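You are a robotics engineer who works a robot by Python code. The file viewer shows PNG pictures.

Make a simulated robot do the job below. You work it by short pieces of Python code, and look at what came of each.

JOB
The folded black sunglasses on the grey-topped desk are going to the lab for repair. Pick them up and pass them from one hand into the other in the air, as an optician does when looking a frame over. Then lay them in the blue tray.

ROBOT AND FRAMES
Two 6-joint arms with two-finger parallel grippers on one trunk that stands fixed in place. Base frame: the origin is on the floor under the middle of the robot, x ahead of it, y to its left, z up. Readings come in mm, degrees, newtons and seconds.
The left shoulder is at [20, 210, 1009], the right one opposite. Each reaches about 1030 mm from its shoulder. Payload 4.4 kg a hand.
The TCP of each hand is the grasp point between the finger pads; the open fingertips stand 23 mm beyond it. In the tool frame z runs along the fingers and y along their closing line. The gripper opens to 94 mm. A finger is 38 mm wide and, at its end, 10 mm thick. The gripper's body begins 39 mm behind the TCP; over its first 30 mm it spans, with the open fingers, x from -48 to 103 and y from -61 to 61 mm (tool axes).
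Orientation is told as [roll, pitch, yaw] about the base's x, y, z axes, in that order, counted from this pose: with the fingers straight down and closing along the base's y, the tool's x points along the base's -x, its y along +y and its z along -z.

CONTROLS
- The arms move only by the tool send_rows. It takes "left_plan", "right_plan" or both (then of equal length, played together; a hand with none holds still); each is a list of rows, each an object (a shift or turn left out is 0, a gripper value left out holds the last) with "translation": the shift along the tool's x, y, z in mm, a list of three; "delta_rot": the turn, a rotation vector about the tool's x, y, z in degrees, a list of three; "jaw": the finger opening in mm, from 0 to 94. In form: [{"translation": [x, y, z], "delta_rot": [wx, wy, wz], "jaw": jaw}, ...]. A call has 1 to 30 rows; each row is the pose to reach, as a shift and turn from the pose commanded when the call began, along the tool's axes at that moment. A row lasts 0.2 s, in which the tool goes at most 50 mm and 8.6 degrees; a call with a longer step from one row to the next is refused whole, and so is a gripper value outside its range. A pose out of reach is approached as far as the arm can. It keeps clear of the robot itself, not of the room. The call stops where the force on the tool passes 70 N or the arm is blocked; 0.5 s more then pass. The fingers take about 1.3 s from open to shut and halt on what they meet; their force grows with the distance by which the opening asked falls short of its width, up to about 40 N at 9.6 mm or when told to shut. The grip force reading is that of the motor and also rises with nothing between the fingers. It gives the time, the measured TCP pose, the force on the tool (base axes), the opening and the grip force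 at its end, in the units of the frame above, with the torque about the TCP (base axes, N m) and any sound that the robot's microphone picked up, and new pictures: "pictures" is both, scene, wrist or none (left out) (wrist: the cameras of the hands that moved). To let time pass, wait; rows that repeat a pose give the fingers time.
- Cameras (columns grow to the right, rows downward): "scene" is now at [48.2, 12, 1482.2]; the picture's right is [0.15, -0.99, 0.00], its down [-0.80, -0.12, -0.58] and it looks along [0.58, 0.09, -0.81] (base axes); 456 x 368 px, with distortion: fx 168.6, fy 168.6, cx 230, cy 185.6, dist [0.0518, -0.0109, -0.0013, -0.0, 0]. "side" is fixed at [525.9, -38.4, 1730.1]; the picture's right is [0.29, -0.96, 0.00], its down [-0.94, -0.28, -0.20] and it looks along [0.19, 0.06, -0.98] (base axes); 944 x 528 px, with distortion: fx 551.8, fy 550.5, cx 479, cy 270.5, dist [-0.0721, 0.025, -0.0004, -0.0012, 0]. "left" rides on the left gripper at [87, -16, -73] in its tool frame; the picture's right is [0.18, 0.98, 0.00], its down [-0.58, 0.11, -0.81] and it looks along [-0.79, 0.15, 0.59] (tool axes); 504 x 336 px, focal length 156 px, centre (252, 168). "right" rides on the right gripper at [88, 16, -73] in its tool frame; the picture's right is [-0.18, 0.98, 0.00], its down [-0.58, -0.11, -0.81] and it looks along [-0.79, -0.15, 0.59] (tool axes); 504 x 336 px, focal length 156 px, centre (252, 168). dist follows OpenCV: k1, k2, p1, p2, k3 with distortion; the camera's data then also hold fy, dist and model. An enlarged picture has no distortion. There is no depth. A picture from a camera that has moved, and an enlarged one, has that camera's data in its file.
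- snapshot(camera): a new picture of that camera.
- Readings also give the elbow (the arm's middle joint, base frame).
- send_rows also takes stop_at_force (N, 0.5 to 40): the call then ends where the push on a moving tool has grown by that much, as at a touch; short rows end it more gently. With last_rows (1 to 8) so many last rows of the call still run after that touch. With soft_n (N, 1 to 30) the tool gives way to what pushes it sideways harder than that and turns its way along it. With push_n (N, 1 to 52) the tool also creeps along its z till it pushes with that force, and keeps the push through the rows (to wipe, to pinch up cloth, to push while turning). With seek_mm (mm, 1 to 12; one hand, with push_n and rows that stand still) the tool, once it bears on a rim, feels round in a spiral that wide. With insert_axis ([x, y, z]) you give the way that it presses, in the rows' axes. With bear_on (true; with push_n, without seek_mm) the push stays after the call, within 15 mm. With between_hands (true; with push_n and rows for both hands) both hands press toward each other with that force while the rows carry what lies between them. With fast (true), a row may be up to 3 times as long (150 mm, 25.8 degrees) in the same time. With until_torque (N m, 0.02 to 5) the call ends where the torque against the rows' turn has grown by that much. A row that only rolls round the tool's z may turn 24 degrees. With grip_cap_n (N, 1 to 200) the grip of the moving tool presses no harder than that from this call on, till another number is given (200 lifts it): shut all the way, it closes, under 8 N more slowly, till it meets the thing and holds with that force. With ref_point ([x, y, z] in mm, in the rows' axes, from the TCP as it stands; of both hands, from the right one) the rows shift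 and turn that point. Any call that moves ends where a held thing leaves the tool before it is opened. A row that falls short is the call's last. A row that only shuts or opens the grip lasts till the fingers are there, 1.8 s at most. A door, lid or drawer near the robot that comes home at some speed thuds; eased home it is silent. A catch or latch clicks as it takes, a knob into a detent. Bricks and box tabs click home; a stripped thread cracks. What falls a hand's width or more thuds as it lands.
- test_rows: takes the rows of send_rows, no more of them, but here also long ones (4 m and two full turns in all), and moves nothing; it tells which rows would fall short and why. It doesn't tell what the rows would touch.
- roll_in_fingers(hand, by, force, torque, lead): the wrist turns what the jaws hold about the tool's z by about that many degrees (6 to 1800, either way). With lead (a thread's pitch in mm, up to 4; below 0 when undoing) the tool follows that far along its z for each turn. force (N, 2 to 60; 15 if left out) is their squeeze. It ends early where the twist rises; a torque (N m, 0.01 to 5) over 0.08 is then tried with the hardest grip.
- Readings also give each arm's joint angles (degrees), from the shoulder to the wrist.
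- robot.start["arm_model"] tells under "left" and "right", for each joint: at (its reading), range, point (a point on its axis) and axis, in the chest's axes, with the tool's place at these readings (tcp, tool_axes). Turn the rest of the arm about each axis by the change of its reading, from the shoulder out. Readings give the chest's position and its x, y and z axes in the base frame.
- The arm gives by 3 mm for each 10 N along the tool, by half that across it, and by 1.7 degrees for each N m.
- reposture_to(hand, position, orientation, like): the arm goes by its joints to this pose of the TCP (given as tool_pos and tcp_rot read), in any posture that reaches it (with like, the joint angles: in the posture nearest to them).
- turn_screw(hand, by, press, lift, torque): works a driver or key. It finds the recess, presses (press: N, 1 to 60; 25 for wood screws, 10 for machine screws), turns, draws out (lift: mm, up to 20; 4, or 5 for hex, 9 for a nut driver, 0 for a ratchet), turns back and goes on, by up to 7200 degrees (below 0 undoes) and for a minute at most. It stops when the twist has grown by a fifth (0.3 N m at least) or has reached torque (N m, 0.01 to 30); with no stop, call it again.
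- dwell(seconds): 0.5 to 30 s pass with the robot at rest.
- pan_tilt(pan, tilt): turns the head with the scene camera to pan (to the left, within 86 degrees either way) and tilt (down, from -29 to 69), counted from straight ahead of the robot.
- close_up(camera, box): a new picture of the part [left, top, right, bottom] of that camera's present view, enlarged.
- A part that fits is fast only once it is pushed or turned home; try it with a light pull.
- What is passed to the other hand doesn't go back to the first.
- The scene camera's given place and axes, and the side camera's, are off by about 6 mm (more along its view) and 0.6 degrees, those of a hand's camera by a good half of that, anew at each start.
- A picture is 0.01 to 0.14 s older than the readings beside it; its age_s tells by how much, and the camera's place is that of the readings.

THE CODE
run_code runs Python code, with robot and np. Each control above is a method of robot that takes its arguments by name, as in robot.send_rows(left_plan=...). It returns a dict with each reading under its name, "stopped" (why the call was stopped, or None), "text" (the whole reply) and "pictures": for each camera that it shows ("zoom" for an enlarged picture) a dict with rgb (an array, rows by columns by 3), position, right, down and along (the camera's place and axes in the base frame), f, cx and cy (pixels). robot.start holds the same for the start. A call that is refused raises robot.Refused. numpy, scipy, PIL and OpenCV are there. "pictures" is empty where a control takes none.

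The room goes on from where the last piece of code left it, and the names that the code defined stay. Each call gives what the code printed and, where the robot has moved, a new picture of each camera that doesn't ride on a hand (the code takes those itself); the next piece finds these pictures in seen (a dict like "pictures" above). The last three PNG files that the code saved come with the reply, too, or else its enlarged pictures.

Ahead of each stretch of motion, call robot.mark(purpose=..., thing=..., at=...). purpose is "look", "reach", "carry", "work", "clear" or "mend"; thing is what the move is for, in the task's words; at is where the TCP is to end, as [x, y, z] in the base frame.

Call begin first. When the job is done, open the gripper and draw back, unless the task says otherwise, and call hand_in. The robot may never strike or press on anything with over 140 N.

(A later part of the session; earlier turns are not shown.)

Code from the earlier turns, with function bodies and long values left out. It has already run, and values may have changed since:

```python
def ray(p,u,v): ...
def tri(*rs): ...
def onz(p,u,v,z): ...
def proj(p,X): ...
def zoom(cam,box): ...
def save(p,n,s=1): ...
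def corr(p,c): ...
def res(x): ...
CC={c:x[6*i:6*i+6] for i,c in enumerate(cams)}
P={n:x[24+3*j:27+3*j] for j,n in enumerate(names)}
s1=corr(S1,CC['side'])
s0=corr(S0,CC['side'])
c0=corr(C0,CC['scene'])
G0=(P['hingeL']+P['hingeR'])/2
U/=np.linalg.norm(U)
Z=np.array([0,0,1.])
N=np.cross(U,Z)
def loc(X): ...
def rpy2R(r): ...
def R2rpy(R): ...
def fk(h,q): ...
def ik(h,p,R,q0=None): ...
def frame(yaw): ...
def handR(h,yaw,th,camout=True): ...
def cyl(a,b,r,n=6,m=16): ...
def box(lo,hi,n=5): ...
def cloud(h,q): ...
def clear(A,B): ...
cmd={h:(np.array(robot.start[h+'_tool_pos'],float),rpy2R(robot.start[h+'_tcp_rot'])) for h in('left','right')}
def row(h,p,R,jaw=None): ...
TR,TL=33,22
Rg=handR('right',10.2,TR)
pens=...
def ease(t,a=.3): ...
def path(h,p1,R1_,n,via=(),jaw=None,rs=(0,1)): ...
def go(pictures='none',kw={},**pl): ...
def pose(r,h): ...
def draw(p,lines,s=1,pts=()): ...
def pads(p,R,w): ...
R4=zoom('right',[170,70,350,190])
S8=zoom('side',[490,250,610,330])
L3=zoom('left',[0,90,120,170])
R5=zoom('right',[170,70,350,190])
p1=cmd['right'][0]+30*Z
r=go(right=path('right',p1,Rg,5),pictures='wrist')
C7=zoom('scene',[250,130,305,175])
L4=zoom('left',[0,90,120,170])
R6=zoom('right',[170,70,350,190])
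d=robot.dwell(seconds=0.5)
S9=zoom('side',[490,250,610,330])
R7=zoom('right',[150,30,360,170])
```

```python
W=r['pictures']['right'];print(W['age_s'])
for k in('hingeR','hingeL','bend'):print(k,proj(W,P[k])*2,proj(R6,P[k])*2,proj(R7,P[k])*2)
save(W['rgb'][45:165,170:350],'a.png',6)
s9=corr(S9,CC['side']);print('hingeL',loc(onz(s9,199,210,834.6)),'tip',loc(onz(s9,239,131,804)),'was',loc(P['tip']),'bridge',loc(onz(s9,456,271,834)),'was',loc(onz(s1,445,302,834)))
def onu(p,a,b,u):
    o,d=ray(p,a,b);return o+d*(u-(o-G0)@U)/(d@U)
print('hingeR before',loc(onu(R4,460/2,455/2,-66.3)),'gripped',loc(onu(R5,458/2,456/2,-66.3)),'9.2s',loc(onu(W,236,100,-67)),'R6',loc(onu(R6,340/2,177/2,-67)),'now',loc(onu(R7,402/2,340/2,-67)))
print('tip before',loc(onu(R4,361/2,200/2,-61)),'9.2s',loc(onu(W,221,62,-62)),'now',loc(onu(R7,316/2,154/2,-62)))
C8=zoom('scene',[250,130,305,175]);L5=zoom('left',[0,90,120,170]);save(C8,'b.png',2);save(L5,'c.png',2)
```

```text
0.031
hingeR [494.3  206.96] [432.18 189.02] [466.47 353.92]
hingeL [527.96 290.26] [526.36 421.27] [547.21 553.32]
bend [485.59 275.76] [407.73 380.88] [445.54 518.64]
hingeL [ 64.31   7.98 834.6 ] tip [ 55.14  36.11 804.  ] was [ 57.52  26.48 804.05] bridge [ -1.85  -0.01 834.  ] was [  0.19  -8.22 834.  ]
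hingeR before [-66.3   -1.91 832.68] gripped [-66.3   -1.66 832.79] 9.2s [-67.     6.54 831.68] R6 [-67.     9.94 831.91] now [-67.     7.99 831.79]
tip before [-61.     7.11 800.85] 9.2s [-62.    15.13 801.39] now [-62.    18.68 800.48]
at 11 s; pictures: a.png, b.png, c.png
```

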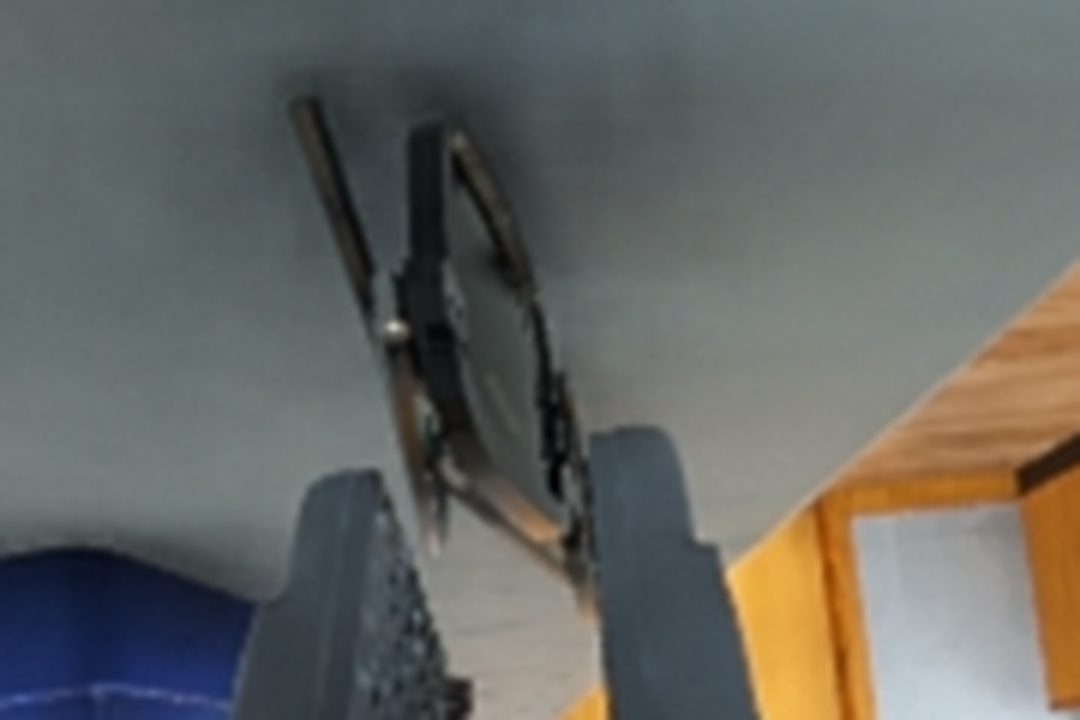

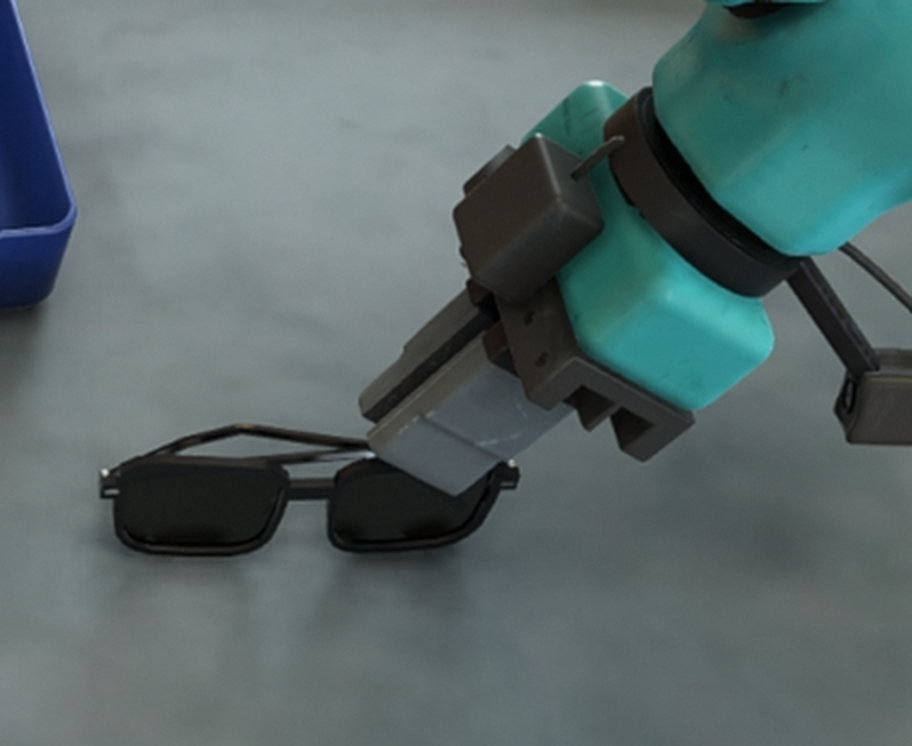

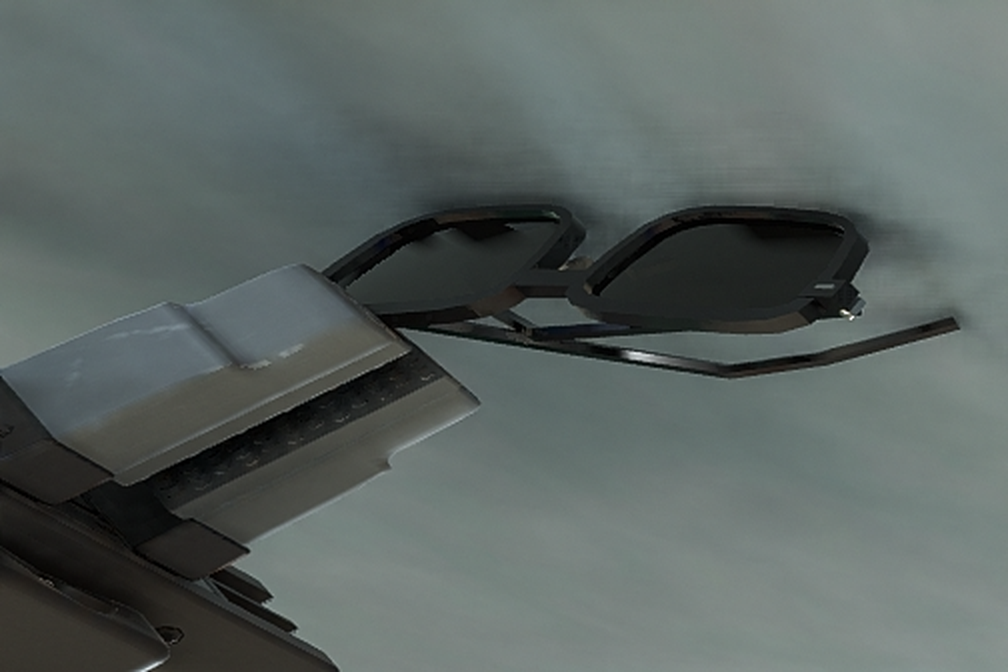

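```python
print('finger corner',[ (loc(X),e) for X,e in [tri(ray(corr(C8,CC['scene']),455/2,495/2),ray(corr(L5,CC['left']),304/2,264/2))]], 'TCP',loc(pose(d,'right')[0]))
robot.mark(purpose='mend',thing='folded black sunglasses',at=[float(v) for v in pose(d,'right')[0]])
r=go(right=[(*cmd['right'],48)]);rB=r
S10=zoom('side',[490,250,610,330]);R8=zoom('right',[150,30,360,170]);C9=zoom('scene',[250,130,305,175]);save(S10,'a.png');save(R8,'b.png',2);save(C9,'c.png',2)
```

```text
finger corner [(array([-44.73,  -9.92, 839.51]), [0.0, 0.0])] TCP [-46.14   2.75 867.1 ]
time_s: 11.7
left_tool_pos: [522.5, 252.8, 1019.0]
left_tcp_rot: [0.1, 0.1, 0.0]
left_force: [0.5, 0.2, -0.6]
left_mean force: [-0.28, -0.22, -0.04]
left_torque: [0.06, 0.01, 0.01]
left_opening: 94.1
left_finger_force: 0.0
left_joint angles: [-9.8, 20.5, 0.0, 118.6, -27.2, 47.7, 29.5]
left_elbow: [219.2, 323.5, 1417.9]
right_tool_pos: [714.9, -143.0, 867.1]
right_tcp_rot: [0.2, -33.0, 100.1]
right_force: [1.0, -0.3, 0.6]
right_mean force: [-0.04, 0.07, -0.06]
right_torque: [0.01, -0.02, 0.0]
right_opening: 47.8
right_finger_force: 0.0
right_joint angles: [-3.6, 55.4, 0.0, 73.7, 15.3, 56.9, -104.6]
right_elbow: [424.5, -266.4, 1236.2]
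right joints allow a turn about the tool's z of: [270.0, -60.0]
chest position: [-0.4, 0.2, 1008.4]
chest axes: [[1.0, 0.0, 0.0], [0.0, 1.0, 0.0], [0.0, 0.0, 1.0]]
head pan, tilt: [8.7, 54.4]
at 12 s; pictures: scene, side, a.png, b.png, c.png
```

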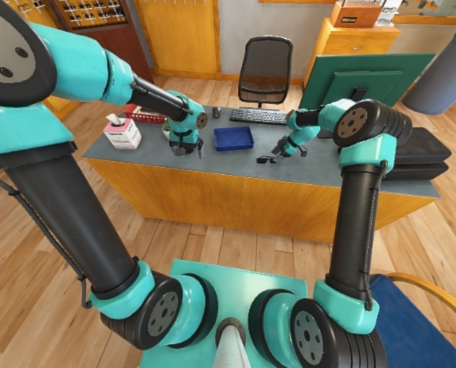

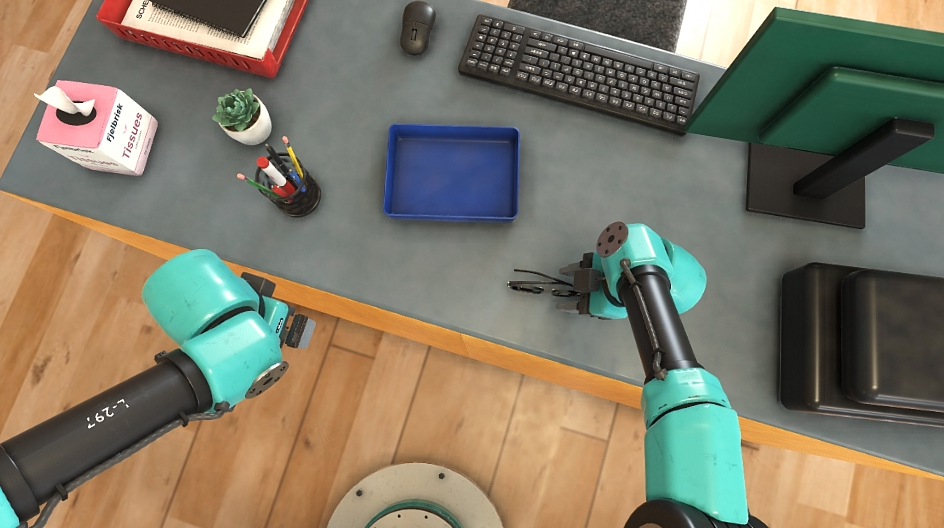

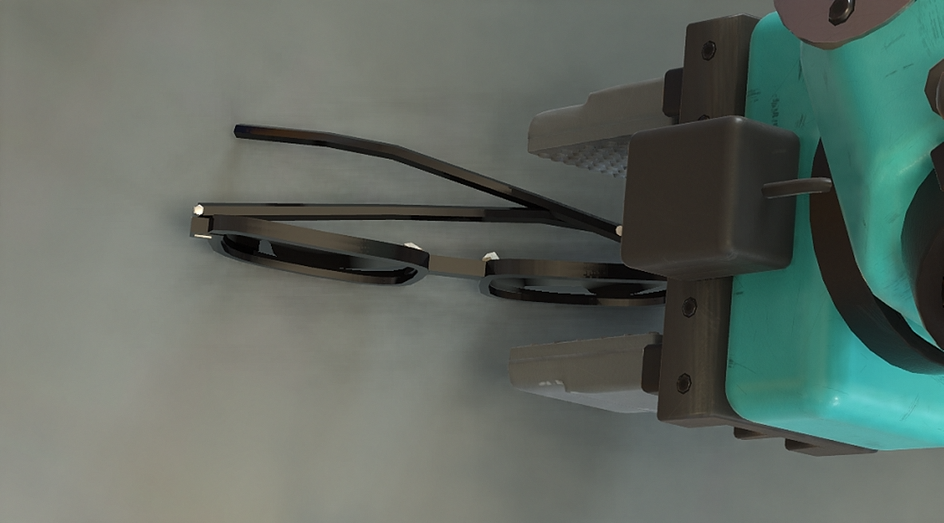

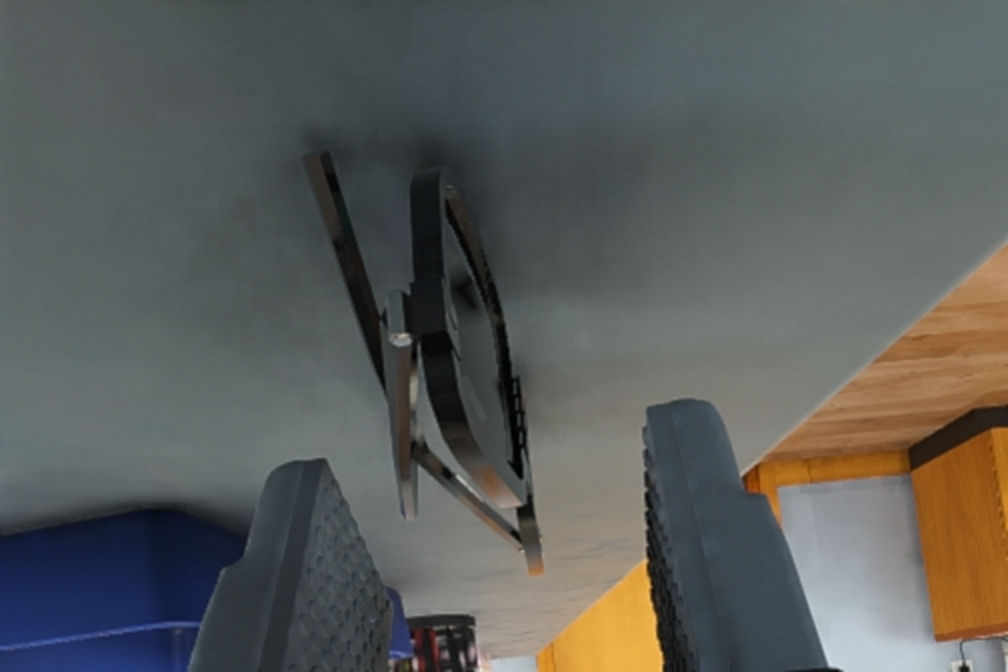

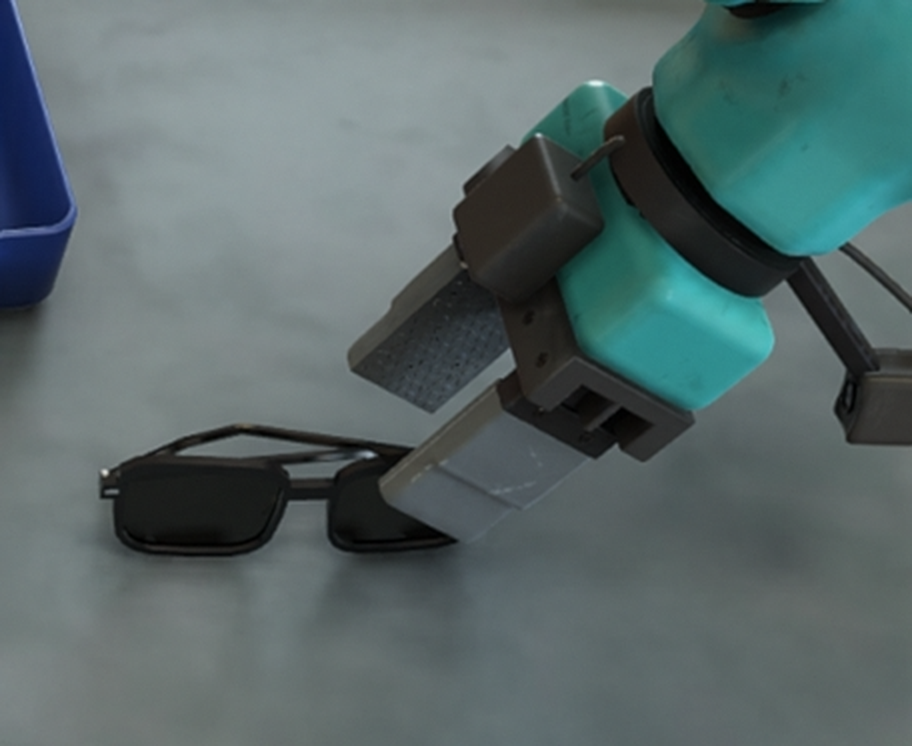

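```python
pg=G0-40*U+12.2*N;pg[2]=833.5
offR=np.array([2.3,.2,-1.0])
robot.mark(purpose='mend',thing='folded black sunglasses',at=[float(v) for v in pg])
r=go(right=path('right',pg-offR,Rg,6,via=[pg-offR+16*Z]));print(pg,loc(pose(r,'right')[0]))
if r['stopped'] is None and np.linalg.norm(pose(r,'right')[0]-pg)<2.5 and abs(r['right_force'][2])<3:
    r=go(right=[(*cmd['right'],0)],kw=dict(grip_cap_n=14));rG=r
S8=zoom('side',[490,250,610,330]);L3=zoom('left',[0,90,120,170]);R5=zoom('right',[170,70,350,190])
save(S8,'a.png');save(L3,'b.png',2);save(R5,'c.png',2)
```

```text
time_s: 13.2
left_tool_pos: [522.6, 252.8, 1019.0]
left_tcp_rot: [0.1, 0.1, 0.0]
left_force: [0.6, -0.5, -0.2]
left_torque: [0.01, -0.01, 0.0]
left_opening: 94.1
left_finger_force: 0.1
left_joint angles: [-9.8, 20.5, 0.0, 118.6, -27.2, 47.7, 29.5]
left_elbow: [220.2, 321.7, 1418.0]
right_tool_pos: [722.3, -134.8, 832.5]
right_tcp_rot: [0.2, -33.0, 100.1]
right_force: [0.0, 0.3, -0.1]
right_torque: [-0.01, -0.02, 0.01]
right_opening: 47.8
right_finger_force: 0.0
right_joint angles: [-3.1, 59.1, 0.0, 71.5, 15.5, 55.7, -105.5]
right_elbow: [441.6, -258.3, 1208.7]
right joints allow a turn about the tool's z of: [270.0, -60.0]
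chest position: [-0.4, 0.2, 1008.4]
chest axes: [[1.0, 0.0, 0.0], [0.0, 1.0, 0.0], [0.0, 0.0, 1.0]]
head pan, tilt: [8.7, 54.4]
[ 723.11 -135.29  833.5 ] [-39.38  11.49 832.5 ]
time_s: 15.6
left_tool_pos: [522.5, 252.8, 1019.0]
left_tcp_rot: [0.1, 0.1, 0.0]
left_force: [0.2, -0.2, 0.2]
left_mean force: [-0.08, 0.04, 0.08]
left_torque: [0.0, -0.02, 0.04]
left_opening: 94.1
left_finger_force: 0.1
left_joint angles: [-9.8, 20.5, 0.0, 118.6, -27.1, 47.7, 29.5]
left_elbow: [217.3, 319.9, 1419.9]
right_tool_pos: [722.3, -134.8, 832.7]
right_tcp_rot: [0.1, -33.0, 100.1]
right_force: [0.4, -0.2, 0.0]
right_mean force: [0.01, -0.06, -0.04]
right_torque: [0.0, -0.04, 0.01]
right_opening: 23.9
right_finger_force: 11.9
right_joint angles: [-3.1, 59.1, 0.0, 71.5, 15.6, 55.6, -105.5]
right_elbow: [441.6, -258.3, 1208.7]
right joints allow a turn about the tool's z of: [270.0, -60.0]
chest position: [-0.4, 0.2, 1008.4]
chest axes: [[1.0, 0.0, 0.0], [0.0, 1.0, 0.0], [0.0, 0.0, 1.0]]
head pan, tilt: [8.7, 54.4]
at 16 s; pictures: scene, side, a.png, b.png, c.png
```

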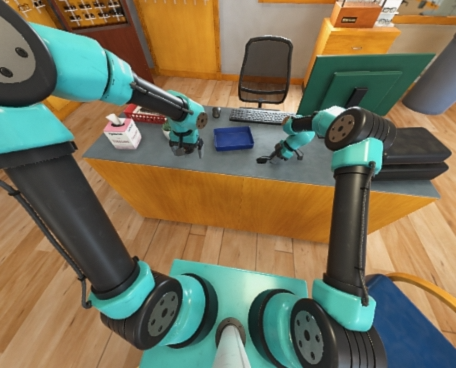

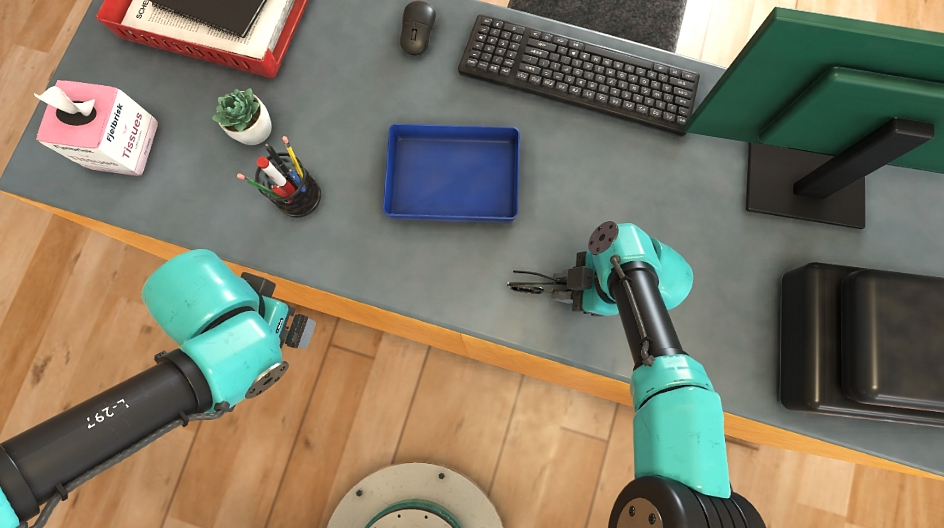

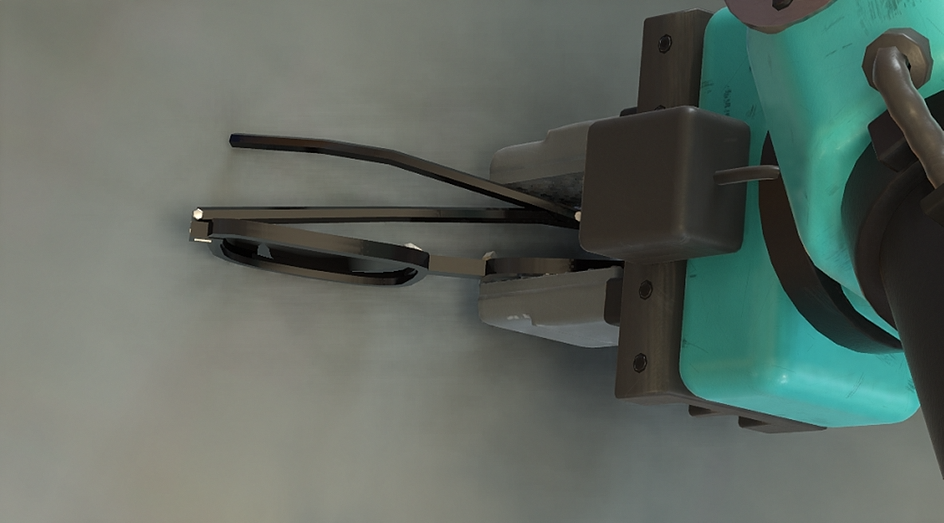

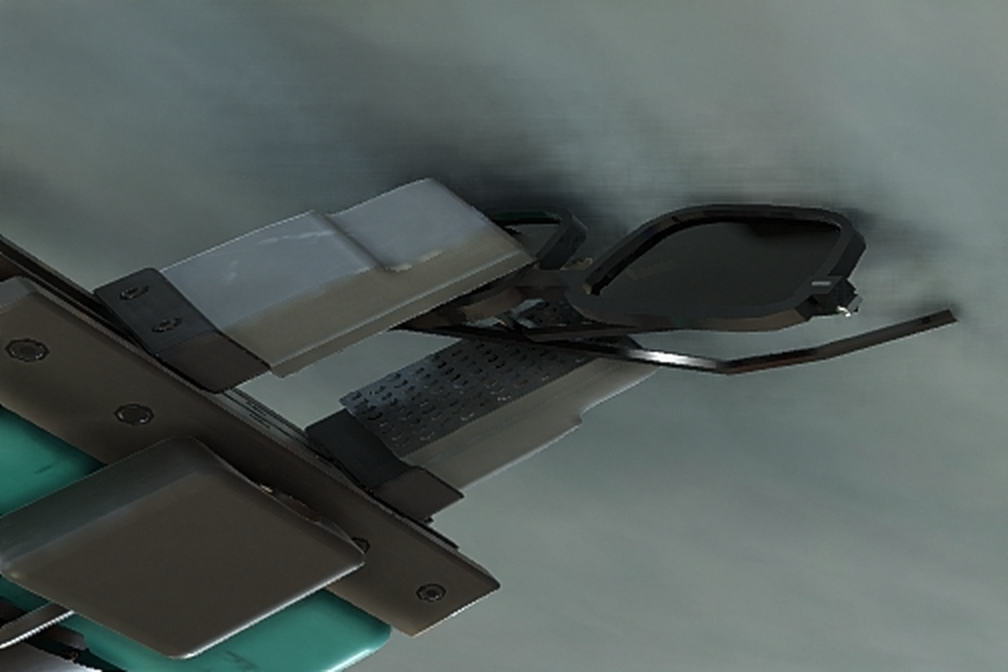

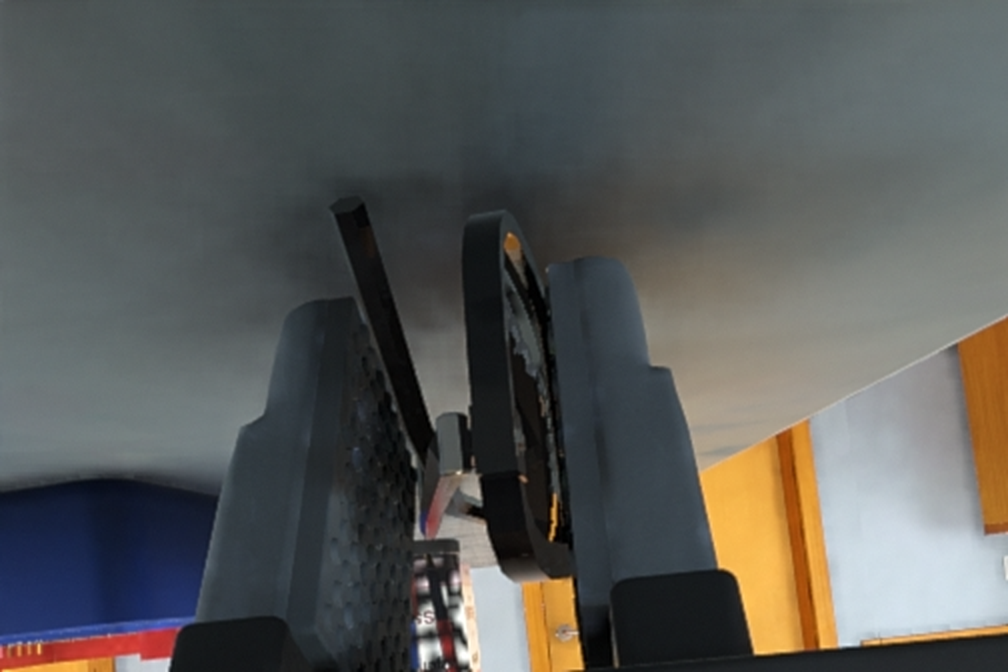

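```python
p1=cmd['right'][0]+30*Z
robot.mark(purpose='carry',thing='folded black sunglasses',at=[float(v) for v in p1])
r=go(right=path('right',p1,Rg,6,jaw=0))
C7=zoom('scene',[250,130,305,175]);L4=zoom('left',[0,90,120,170]);R6=zoom('right',[170,70,350,190])
save(C7,'a.png',2);save(L4,'b.png',2);save(R6,'c.png',2)
```

```text
time_s: 17.1
left_tool_pos: [522.6, 252.8, 1019.0]
left_tcp_rot: [0.1, 0.1, 0.0]
left_force: [-0.1, -0.4, -0.1]
left_torque: [0.0, 0.01, 0.01]
left_opening: 94.1
left_finger_force: 0.1
left_joint angles: [-9.8, 20.5, 0.0, 118.6, -27.1, 47.7, 29.5]
left_elbow: [217.5, 322.5, 1419.9]
right_tool_pos: [722.2, -136.7, 863.8]
right_tcp_rot: [0.1, -33.0, 100.1]
right_force: [-0.8, -0.1, -0.9]
right_torque: [-0.02, -0.03, 0.01]
right_opening: 23.9
right_finger_force: 11.4
right_joint angles: [-4.0, 56.6, 0.0, 71.8, 15.3, 57.5, -104.0]
right_elbow: [429.7, -258.4, 1226.1]
right joints allow a turn about the tool's z of: [270.0, -60.0]
chest position: [-0.4, 0.2, 1008.4]
chest axes: [[1.0, 0.0, 0.0], [0.0, 1.0, 0.0], [0.0, 0.0, 1.0]]
head pan, tilt: [8.7, 54.4]
at 17 s; pictures: scene, side, a.png, b.png, c.png
```

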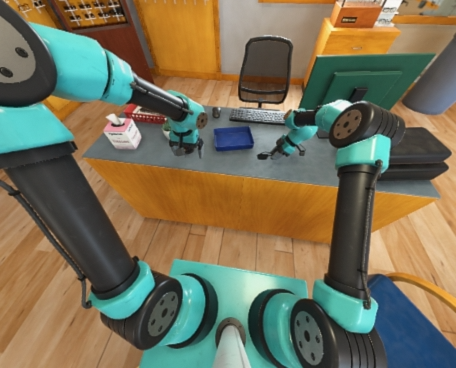

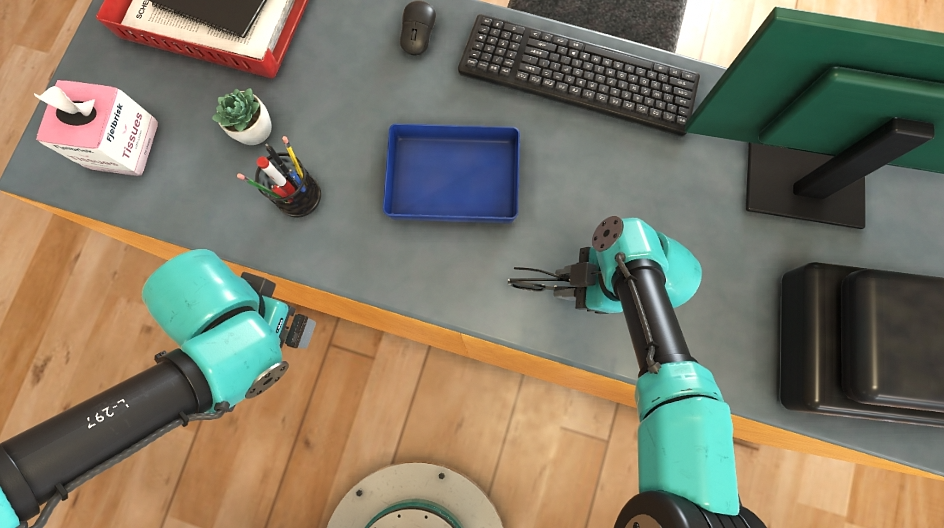

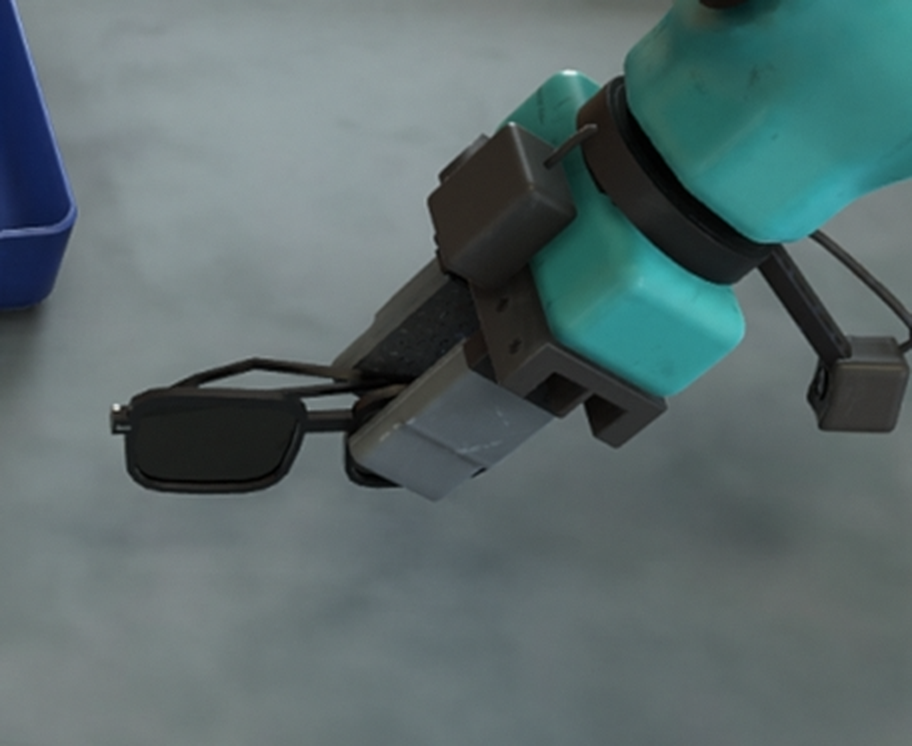

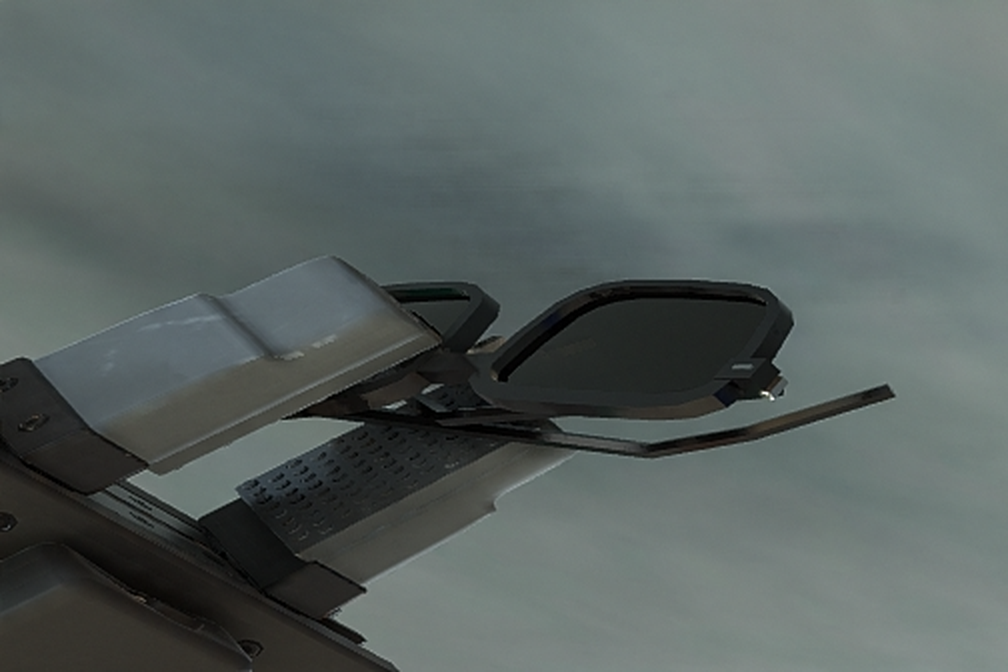

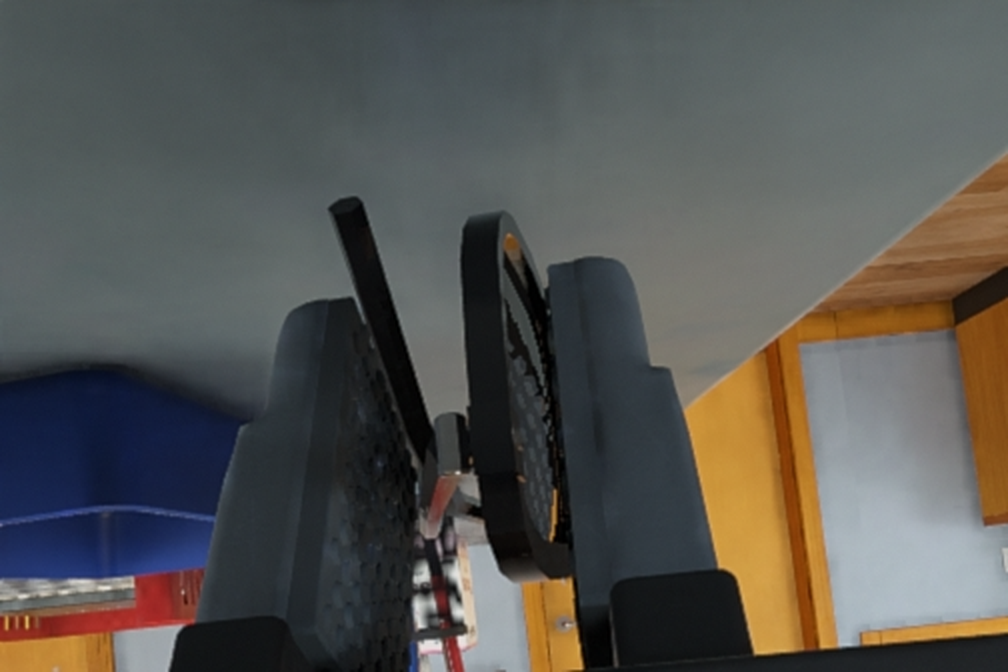

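```python
TL=24
H=np.array([720,0,945.])
u,n=frame(15);pr=H-37.4*u+3*n-2*Z;Rr=handR('right',15,TR)
ug,ng=frame(16.2);plh=H+43*ug+10.8*ng-2*Z;Rlh=handR('left',12,TL)
ul,nl=frame(12)
prel=plh-55*Rlh[:,2]+20*ul
pR=path('right',pr-offR,Rr,12,via=[cmd['right'][0]+60*Z],jaw=0);pR+= [pR[-1]]*5
pL=path('left',prel,Rlh,17,via=[prel-30*Rlh[:,2]+50*ul],jaw=60)
qr=np.array(r['right_joint angles']);ql=None
for a,b in list(zip(pR,pL))[::2]+[((pr,Rr),(plh,Rlh))]:
    qr,_=ik('right',a[0],a[1],qr);ql,_=ik('left',b[0],b[1],ql);cl=cloud('left',ql)
    print(b[0].round(),ql.round(),clear(cloud('right',qr),cl),clear(cl,pens))
t=robot.test_rows(right_plan=[row('right',*w) for w in pR],left_plan=[row('left',*w) for w in pL])['text'];print(t)
```

```text
[ 524.  252. 1019.] [-10.  21.   0. 118. -27.  48.  29.] (334, 'fore', 'wrist') (173, 'body', 'pens')
[ 539.  243. 1019.] [-10.  22.   0. 117. -26.  47.  23.] (321, 'fore', 'wrist') (160, 'body', 'pens')
[ 567.  224. 1019.] [-11.  25.   0. 113. -24.  45.  12.] (285, 'fore', 'wrist') (139, 'body', 'pens')
[ 603.  200. 1018.] [-12.  28.   0. 107. -19.  44.  -4.] (233, 'fore', 'wrist') (128, 'body', 'pens')
[ 638.  174. 1016.] [-12.  32.   0. 100. -14.  44. -21.] (179, 'fore', 'wrist') (121, 'body', 'pens')
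[ 670.  145. 1011.] [-13.  36.   0.  93.  -7.  45. -38.] (136, 'fore', 'wrist') (126, 'body', 'pens')
[ 696.  115. 1004.] [-14.  41.   0.  86.  -2.  47. -54.] (110, 'fore', 'wrist') (128, 'cam', 'pens')
[707.  93. 996.] [-14.  44.   0.  82.   2.  48. -63.] (92, 'wrist', 'wrist') (118, 'cam', 'pens')
[710.  86. 993.] [-14.  44.   0.  81.   3.  49. -66.] (85, 'wrist', 'wrist') (119, 'cam', 'pens')
[718.  44. 943.] [-16.  50.   0.  80.   3.  44. -65.] (37, 'wrist', 'wrist') (151, 'cam', 'pens')
every row is in reach
at 17 s; pictures: scene, side
```

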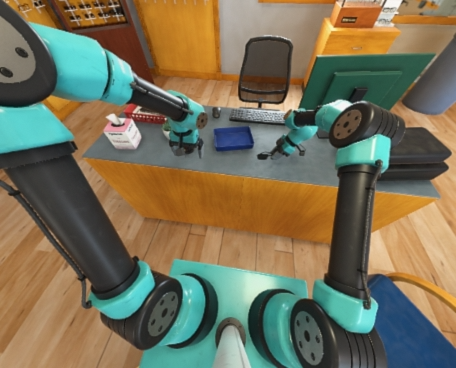

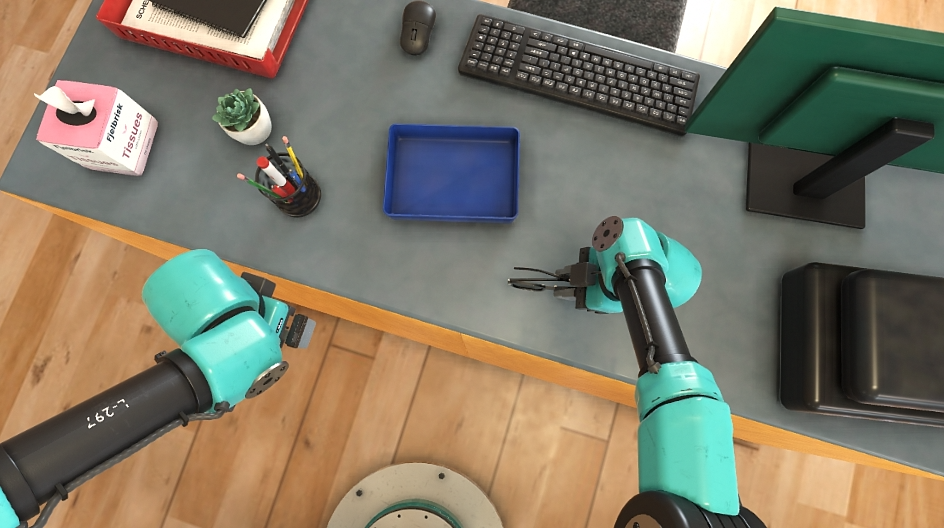

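```python
robot.mark(purpose='carry',thing='folded black sunglasses, to the other hand',at=[float(v) for v in pr])
r=go(right=pR,left=pL,pictures='wrist');rH=r;print(pr,prel)
def zat(cam,p,X,w,h):
    c=proj(p,X);return zoom(cam,[c[0]-w/2,c[1]-h/2,c[0]+w/2,c[1]+h/2])
S11=zat('side',s0,H+20*ul,170,100);C10=zat('scene',c0,H+20*ul,56,45);L6=zoom('left',[160,50,340,170])
save(S11,'a.png');save(C10,'b.png',2);save(L6,'c.png',2)
```

```text
time_s: 20.8
left_tool_pos: [710.0, 86.8, 993.4]
left_tcp_rot: [0.0, -24.0, -77.9]
left_force: [0.0, 0.0, 1.4]
left_torque: [-0.03, 0.03, 0.03]
left_opening: 59.1
left_finger_force: 0.0
left_joint angles: [-14.4, 44.3, 0.0, 81.4, 2.8, 48.6, -66.0]
left_elbow: [366.4, 229.8, 1326.1]
right_tool_pos: [732.5, -36.6, 943.9]
right_tcp_rot: [0.3, -32.9, 104.9]
right_force: [-0.5, 0.5, -0.7]
right_torque: [0.01, 0.01, 0.0]
right_opening: 23.9
right_finger_force: 11.6
right_joint angles: [-13.3, 56.7, 0.0, 64.4, 14.9, 65.1, -97.2]
right_elbow: [420.8, -194.5, 1249.5]
left joints allow a turn about the tool's z of: [100.0, -240.0]
right joints allow a turn about the tool's z of: [270.0, -70.0]
chest position: [-0.4, 0.2, 1008.4]
chest axes: [[1.0, 0.0, 0.0], [0.0, 1.0, 0.0], [0.0, 0.0, 1.0]]
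head pan, tilt: [8.7, 54.4]
[732.58 -35.35 943.  ] [709.57  85.75 993.25]
at 21 s; pictures: scene, side, a.png, b.png, c.png
```

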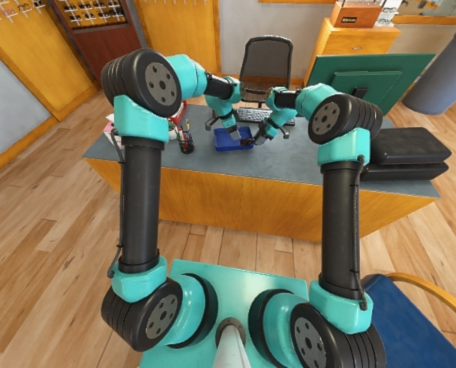

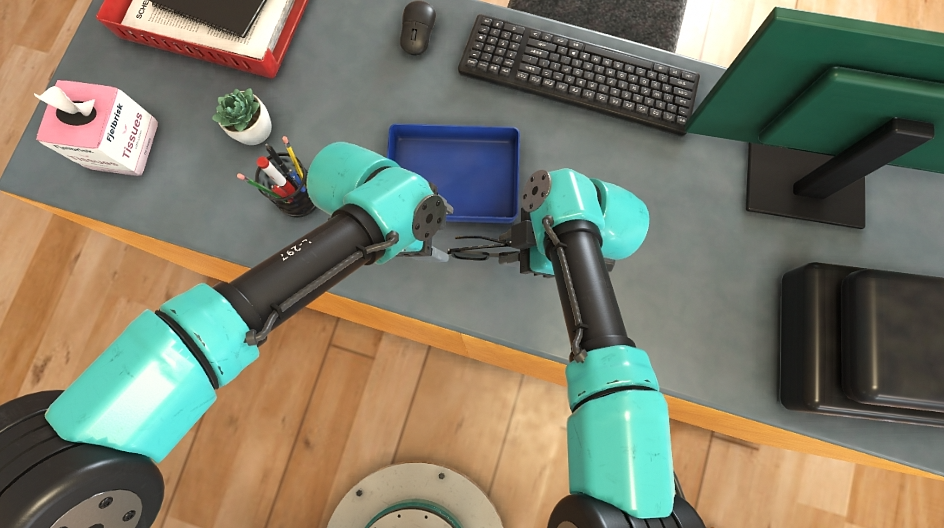

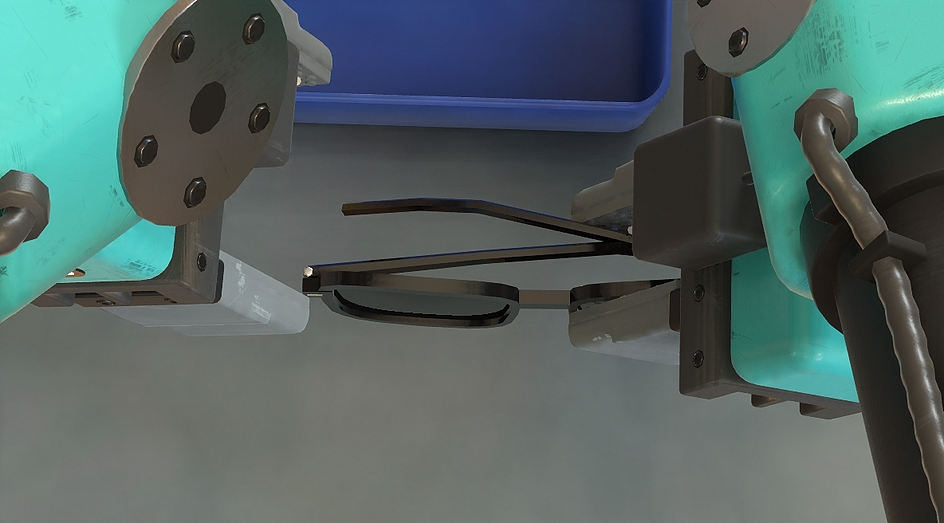

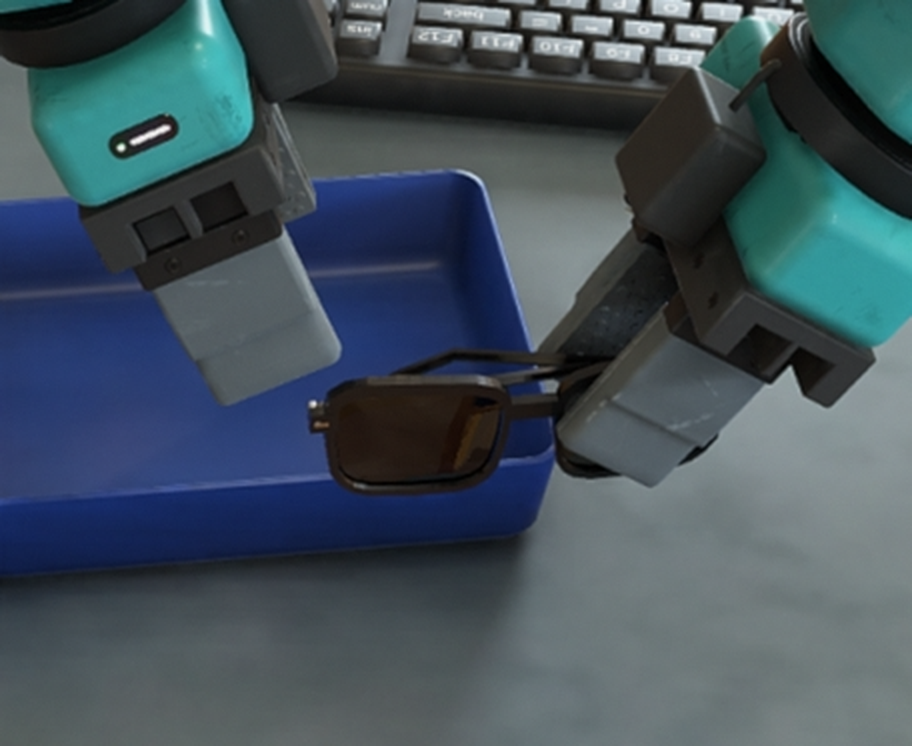

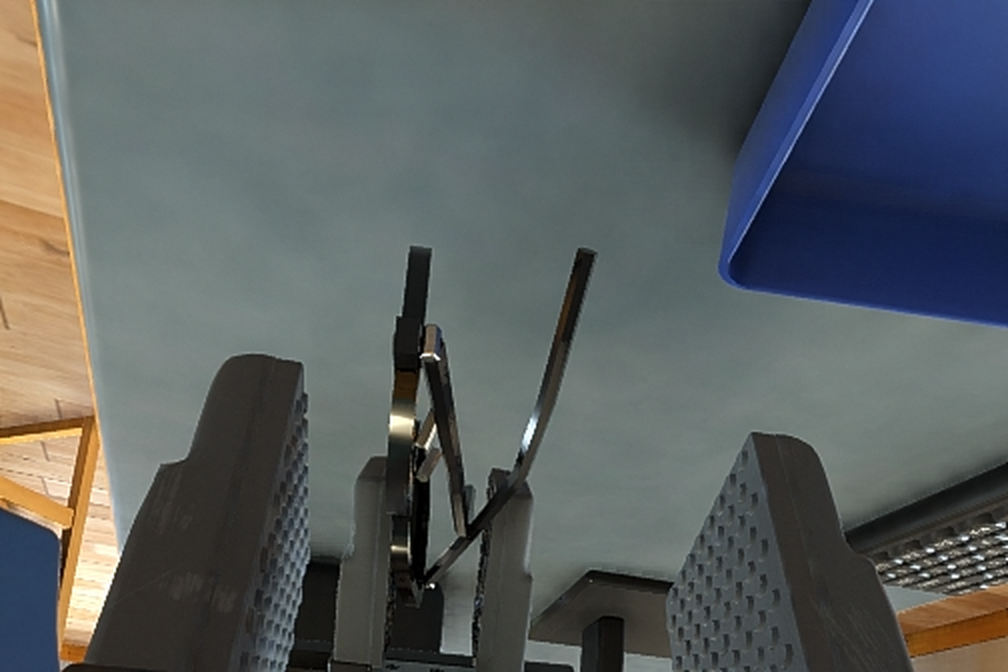

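```python
pl,Rl=pose(rH,'left')
def lh(X): d=X-H; return np.array([d@ul,d@nl,X[2]])
print('left TCP',lh(pl),'planned',lh(plh),'right TCP',lh(pose(rH,'right')[0]))
for uv in((302,362),(752,433)):
    o,dd=ray(L6,uv[0]/2,uv[1]/2);o=Rl.T@(o-pl);dd=Rl.T@dd;print('corner',o+dd*(18-o[0])/dd[0])
s11=corr(S11,CC['side']);c10=corr(C10,CC['scene'])
def onul(p,a,b,u):
    o,d=ray(p,a,b);return o+d*(u-(o-H)@ul)/(d@ul)
for k,a,b,c in(('hingeL',(308,271),(313,404),(430,356)),('bend',(478,205),(457,353),(517,484))):
    X,e=tri(ray(s11,*a),ray(c10,b[0]/2,b[1]/2));print(k,lh(X),e,'hand cam',lh(onul(L6,c[0]/2,c[1]/2,lh(X)[0])))
X=onz(s11,345,209,915.5);print('tip',lh(X),'outer edge',lh(onz(s11,345,203,915.5)),'hand cam',lh(onul(L6,587/2,251/2,lh(X)[0])),lh(onul(L6,597/2,253/2,lh(X)[0])))
X=onz(s11,425,198,935);print('mid outer',lh(X),lh(onul(L6,552/2,415/2,lh(X)[0])))
for k,a,z in(('rimtop out',(325,286),952),('rimtop mid',(420,287),955),('rimtop in',(510,297),953),('rimbot out',(365,322),916),('rimbot in',(480,328),916)):print(k,lh(onz(s11,*a,z)))
print('hand cam front: rim bottom',lh(onul(L6,410/2,248/2,53)),'rim top',lh(onul(L6,390/2,415/2,54)),lh(onul(L6,387/2,510/2,13)))
print('front finger outer corners',[(lh(X),e) for X,e in (tri(ray(s11,304,331),ray(c10,340/2,358/2)),tri(ray(s11,150,333),ray(c10,224/2,405/2)))])
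```

```text
left TCP [ 86.98   8.27 993.4 ] planned [ 43.68   7.62 943.  ] right TCP [-38.4    4.62 943.9 ]
corner [ 18.   -29.62  19.78]
corner [18.   28.53 19.65]
hingeL [ 65.46  -5.93 943.25] [0.6, 0.6] hand cam [ 65.46  -5.47 946.36]
bend [ 19.3   17.75 941.01] [0.8, 0.8] hand cam [ 19.3   17.07 945.63]
tip [ 59.25  20.47 915.5 ] outer edge [ 59.42  22.28 915.5 ] hand cam [ 59.25  20.79 916.63] [ 59.25  22.67 916.66]
mid outer [ 35.45  20.41 935.  ] [ 35.45  20.79 936.93]
rimtop out [ 60.22 -11.77 952.  ]
rimtop mid [ 33.8  -10.56 955.  ]
rimtop in [  8.79 -10.82 953.  ]
rimbot out [ 50.28 -12.9  916.  ]
rimbot in [ 16.93 -11.88 916.  ]
hand cam front: rim bottom [ 53.   -10.88 917.83] rim top [ 54.   -11.   951.86] [ 13.   -10.14 953.11]
front finger outer corners [(array([ 61.94, -31.46, 980.41]), [0.6, 0.6]), (array([ 99.48, -34.46, 969.68]), [5.5, 5.5])]
at 21 s; pictures: none, as the robot has not moved
```

```python
offL=pl-cmd['left'][0]
plh=H+43.3*ul+5.8*nl;plh[2]=943.3
pL=path('left',plh-offL,Rlh,8,jaw=52)
t=robot.test_rows(left_plan=[row('left',*w) for w in pL])['text'];print(t)
if t.startswith('every row'):
    robot.mark(purpose='reach',thing='folded black sunglasses, in the right hand',at=[float(v) for v in plh])
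    r=go(left=pL);print(lh(pose(r,'left')[0]))
    C11=zat('scene',c0,H+80*Z,90,72);L7=zoom('left',[160,70,340,190]);S12=zat('side',s0,H+10*nl,170,100)
    save(S12,'a.png');save(C11,'b.png',2);save(L7,'c.png',2)
```

```text
every row is in reach
time_s: 22.7
left_tool_pos: [717.9, 41.1, 945.3]
left_tcp_rot: [0.0, -24.0, -77.9]
left_force: [0.1, 0.3, 0.1]
left_torque: [-0.02, 0.0, -0.03]
left_opening: 53.2
left_finger_force: 0.0
left_joint angles: [-16.3, 49.8, 0.0, 80.6, 2.7, 43.9, -64.2]
left_elbow: [388.0, 200.4, 1302.8]
right_tool_pos: [732.5, -36.6, 943.8]
right_tcp_rot: [0.3, -32.9, 104.9]
right_force: [0.3, 0.4, -0.5]
right_torque: [0.02, 0.01, -0.01]
right_opening: 23.9
right_finger_force: 11.4
right_joint angles: [-13.3, 56.7, 0.0, 64.4, 14.9, 65.1, -97.2]
right_elbow: [420.8, -194.5, 1249.5]
left joints allow a turn about the tool's z of: [100.0, -230.0]
chest position: [-0.4, 0.2, 1008.4]
chest axes: [[1.0, 0.0, 0.0], [0.0, 1.0, 0.0], [0.0, 0.0, 1.0]]
head pan, tilt: [8.7, 54.4]
[ 40.64   6.49 945.3 ]
at 23 s; pictures: scene, side, a.png, b.png, c.png
```

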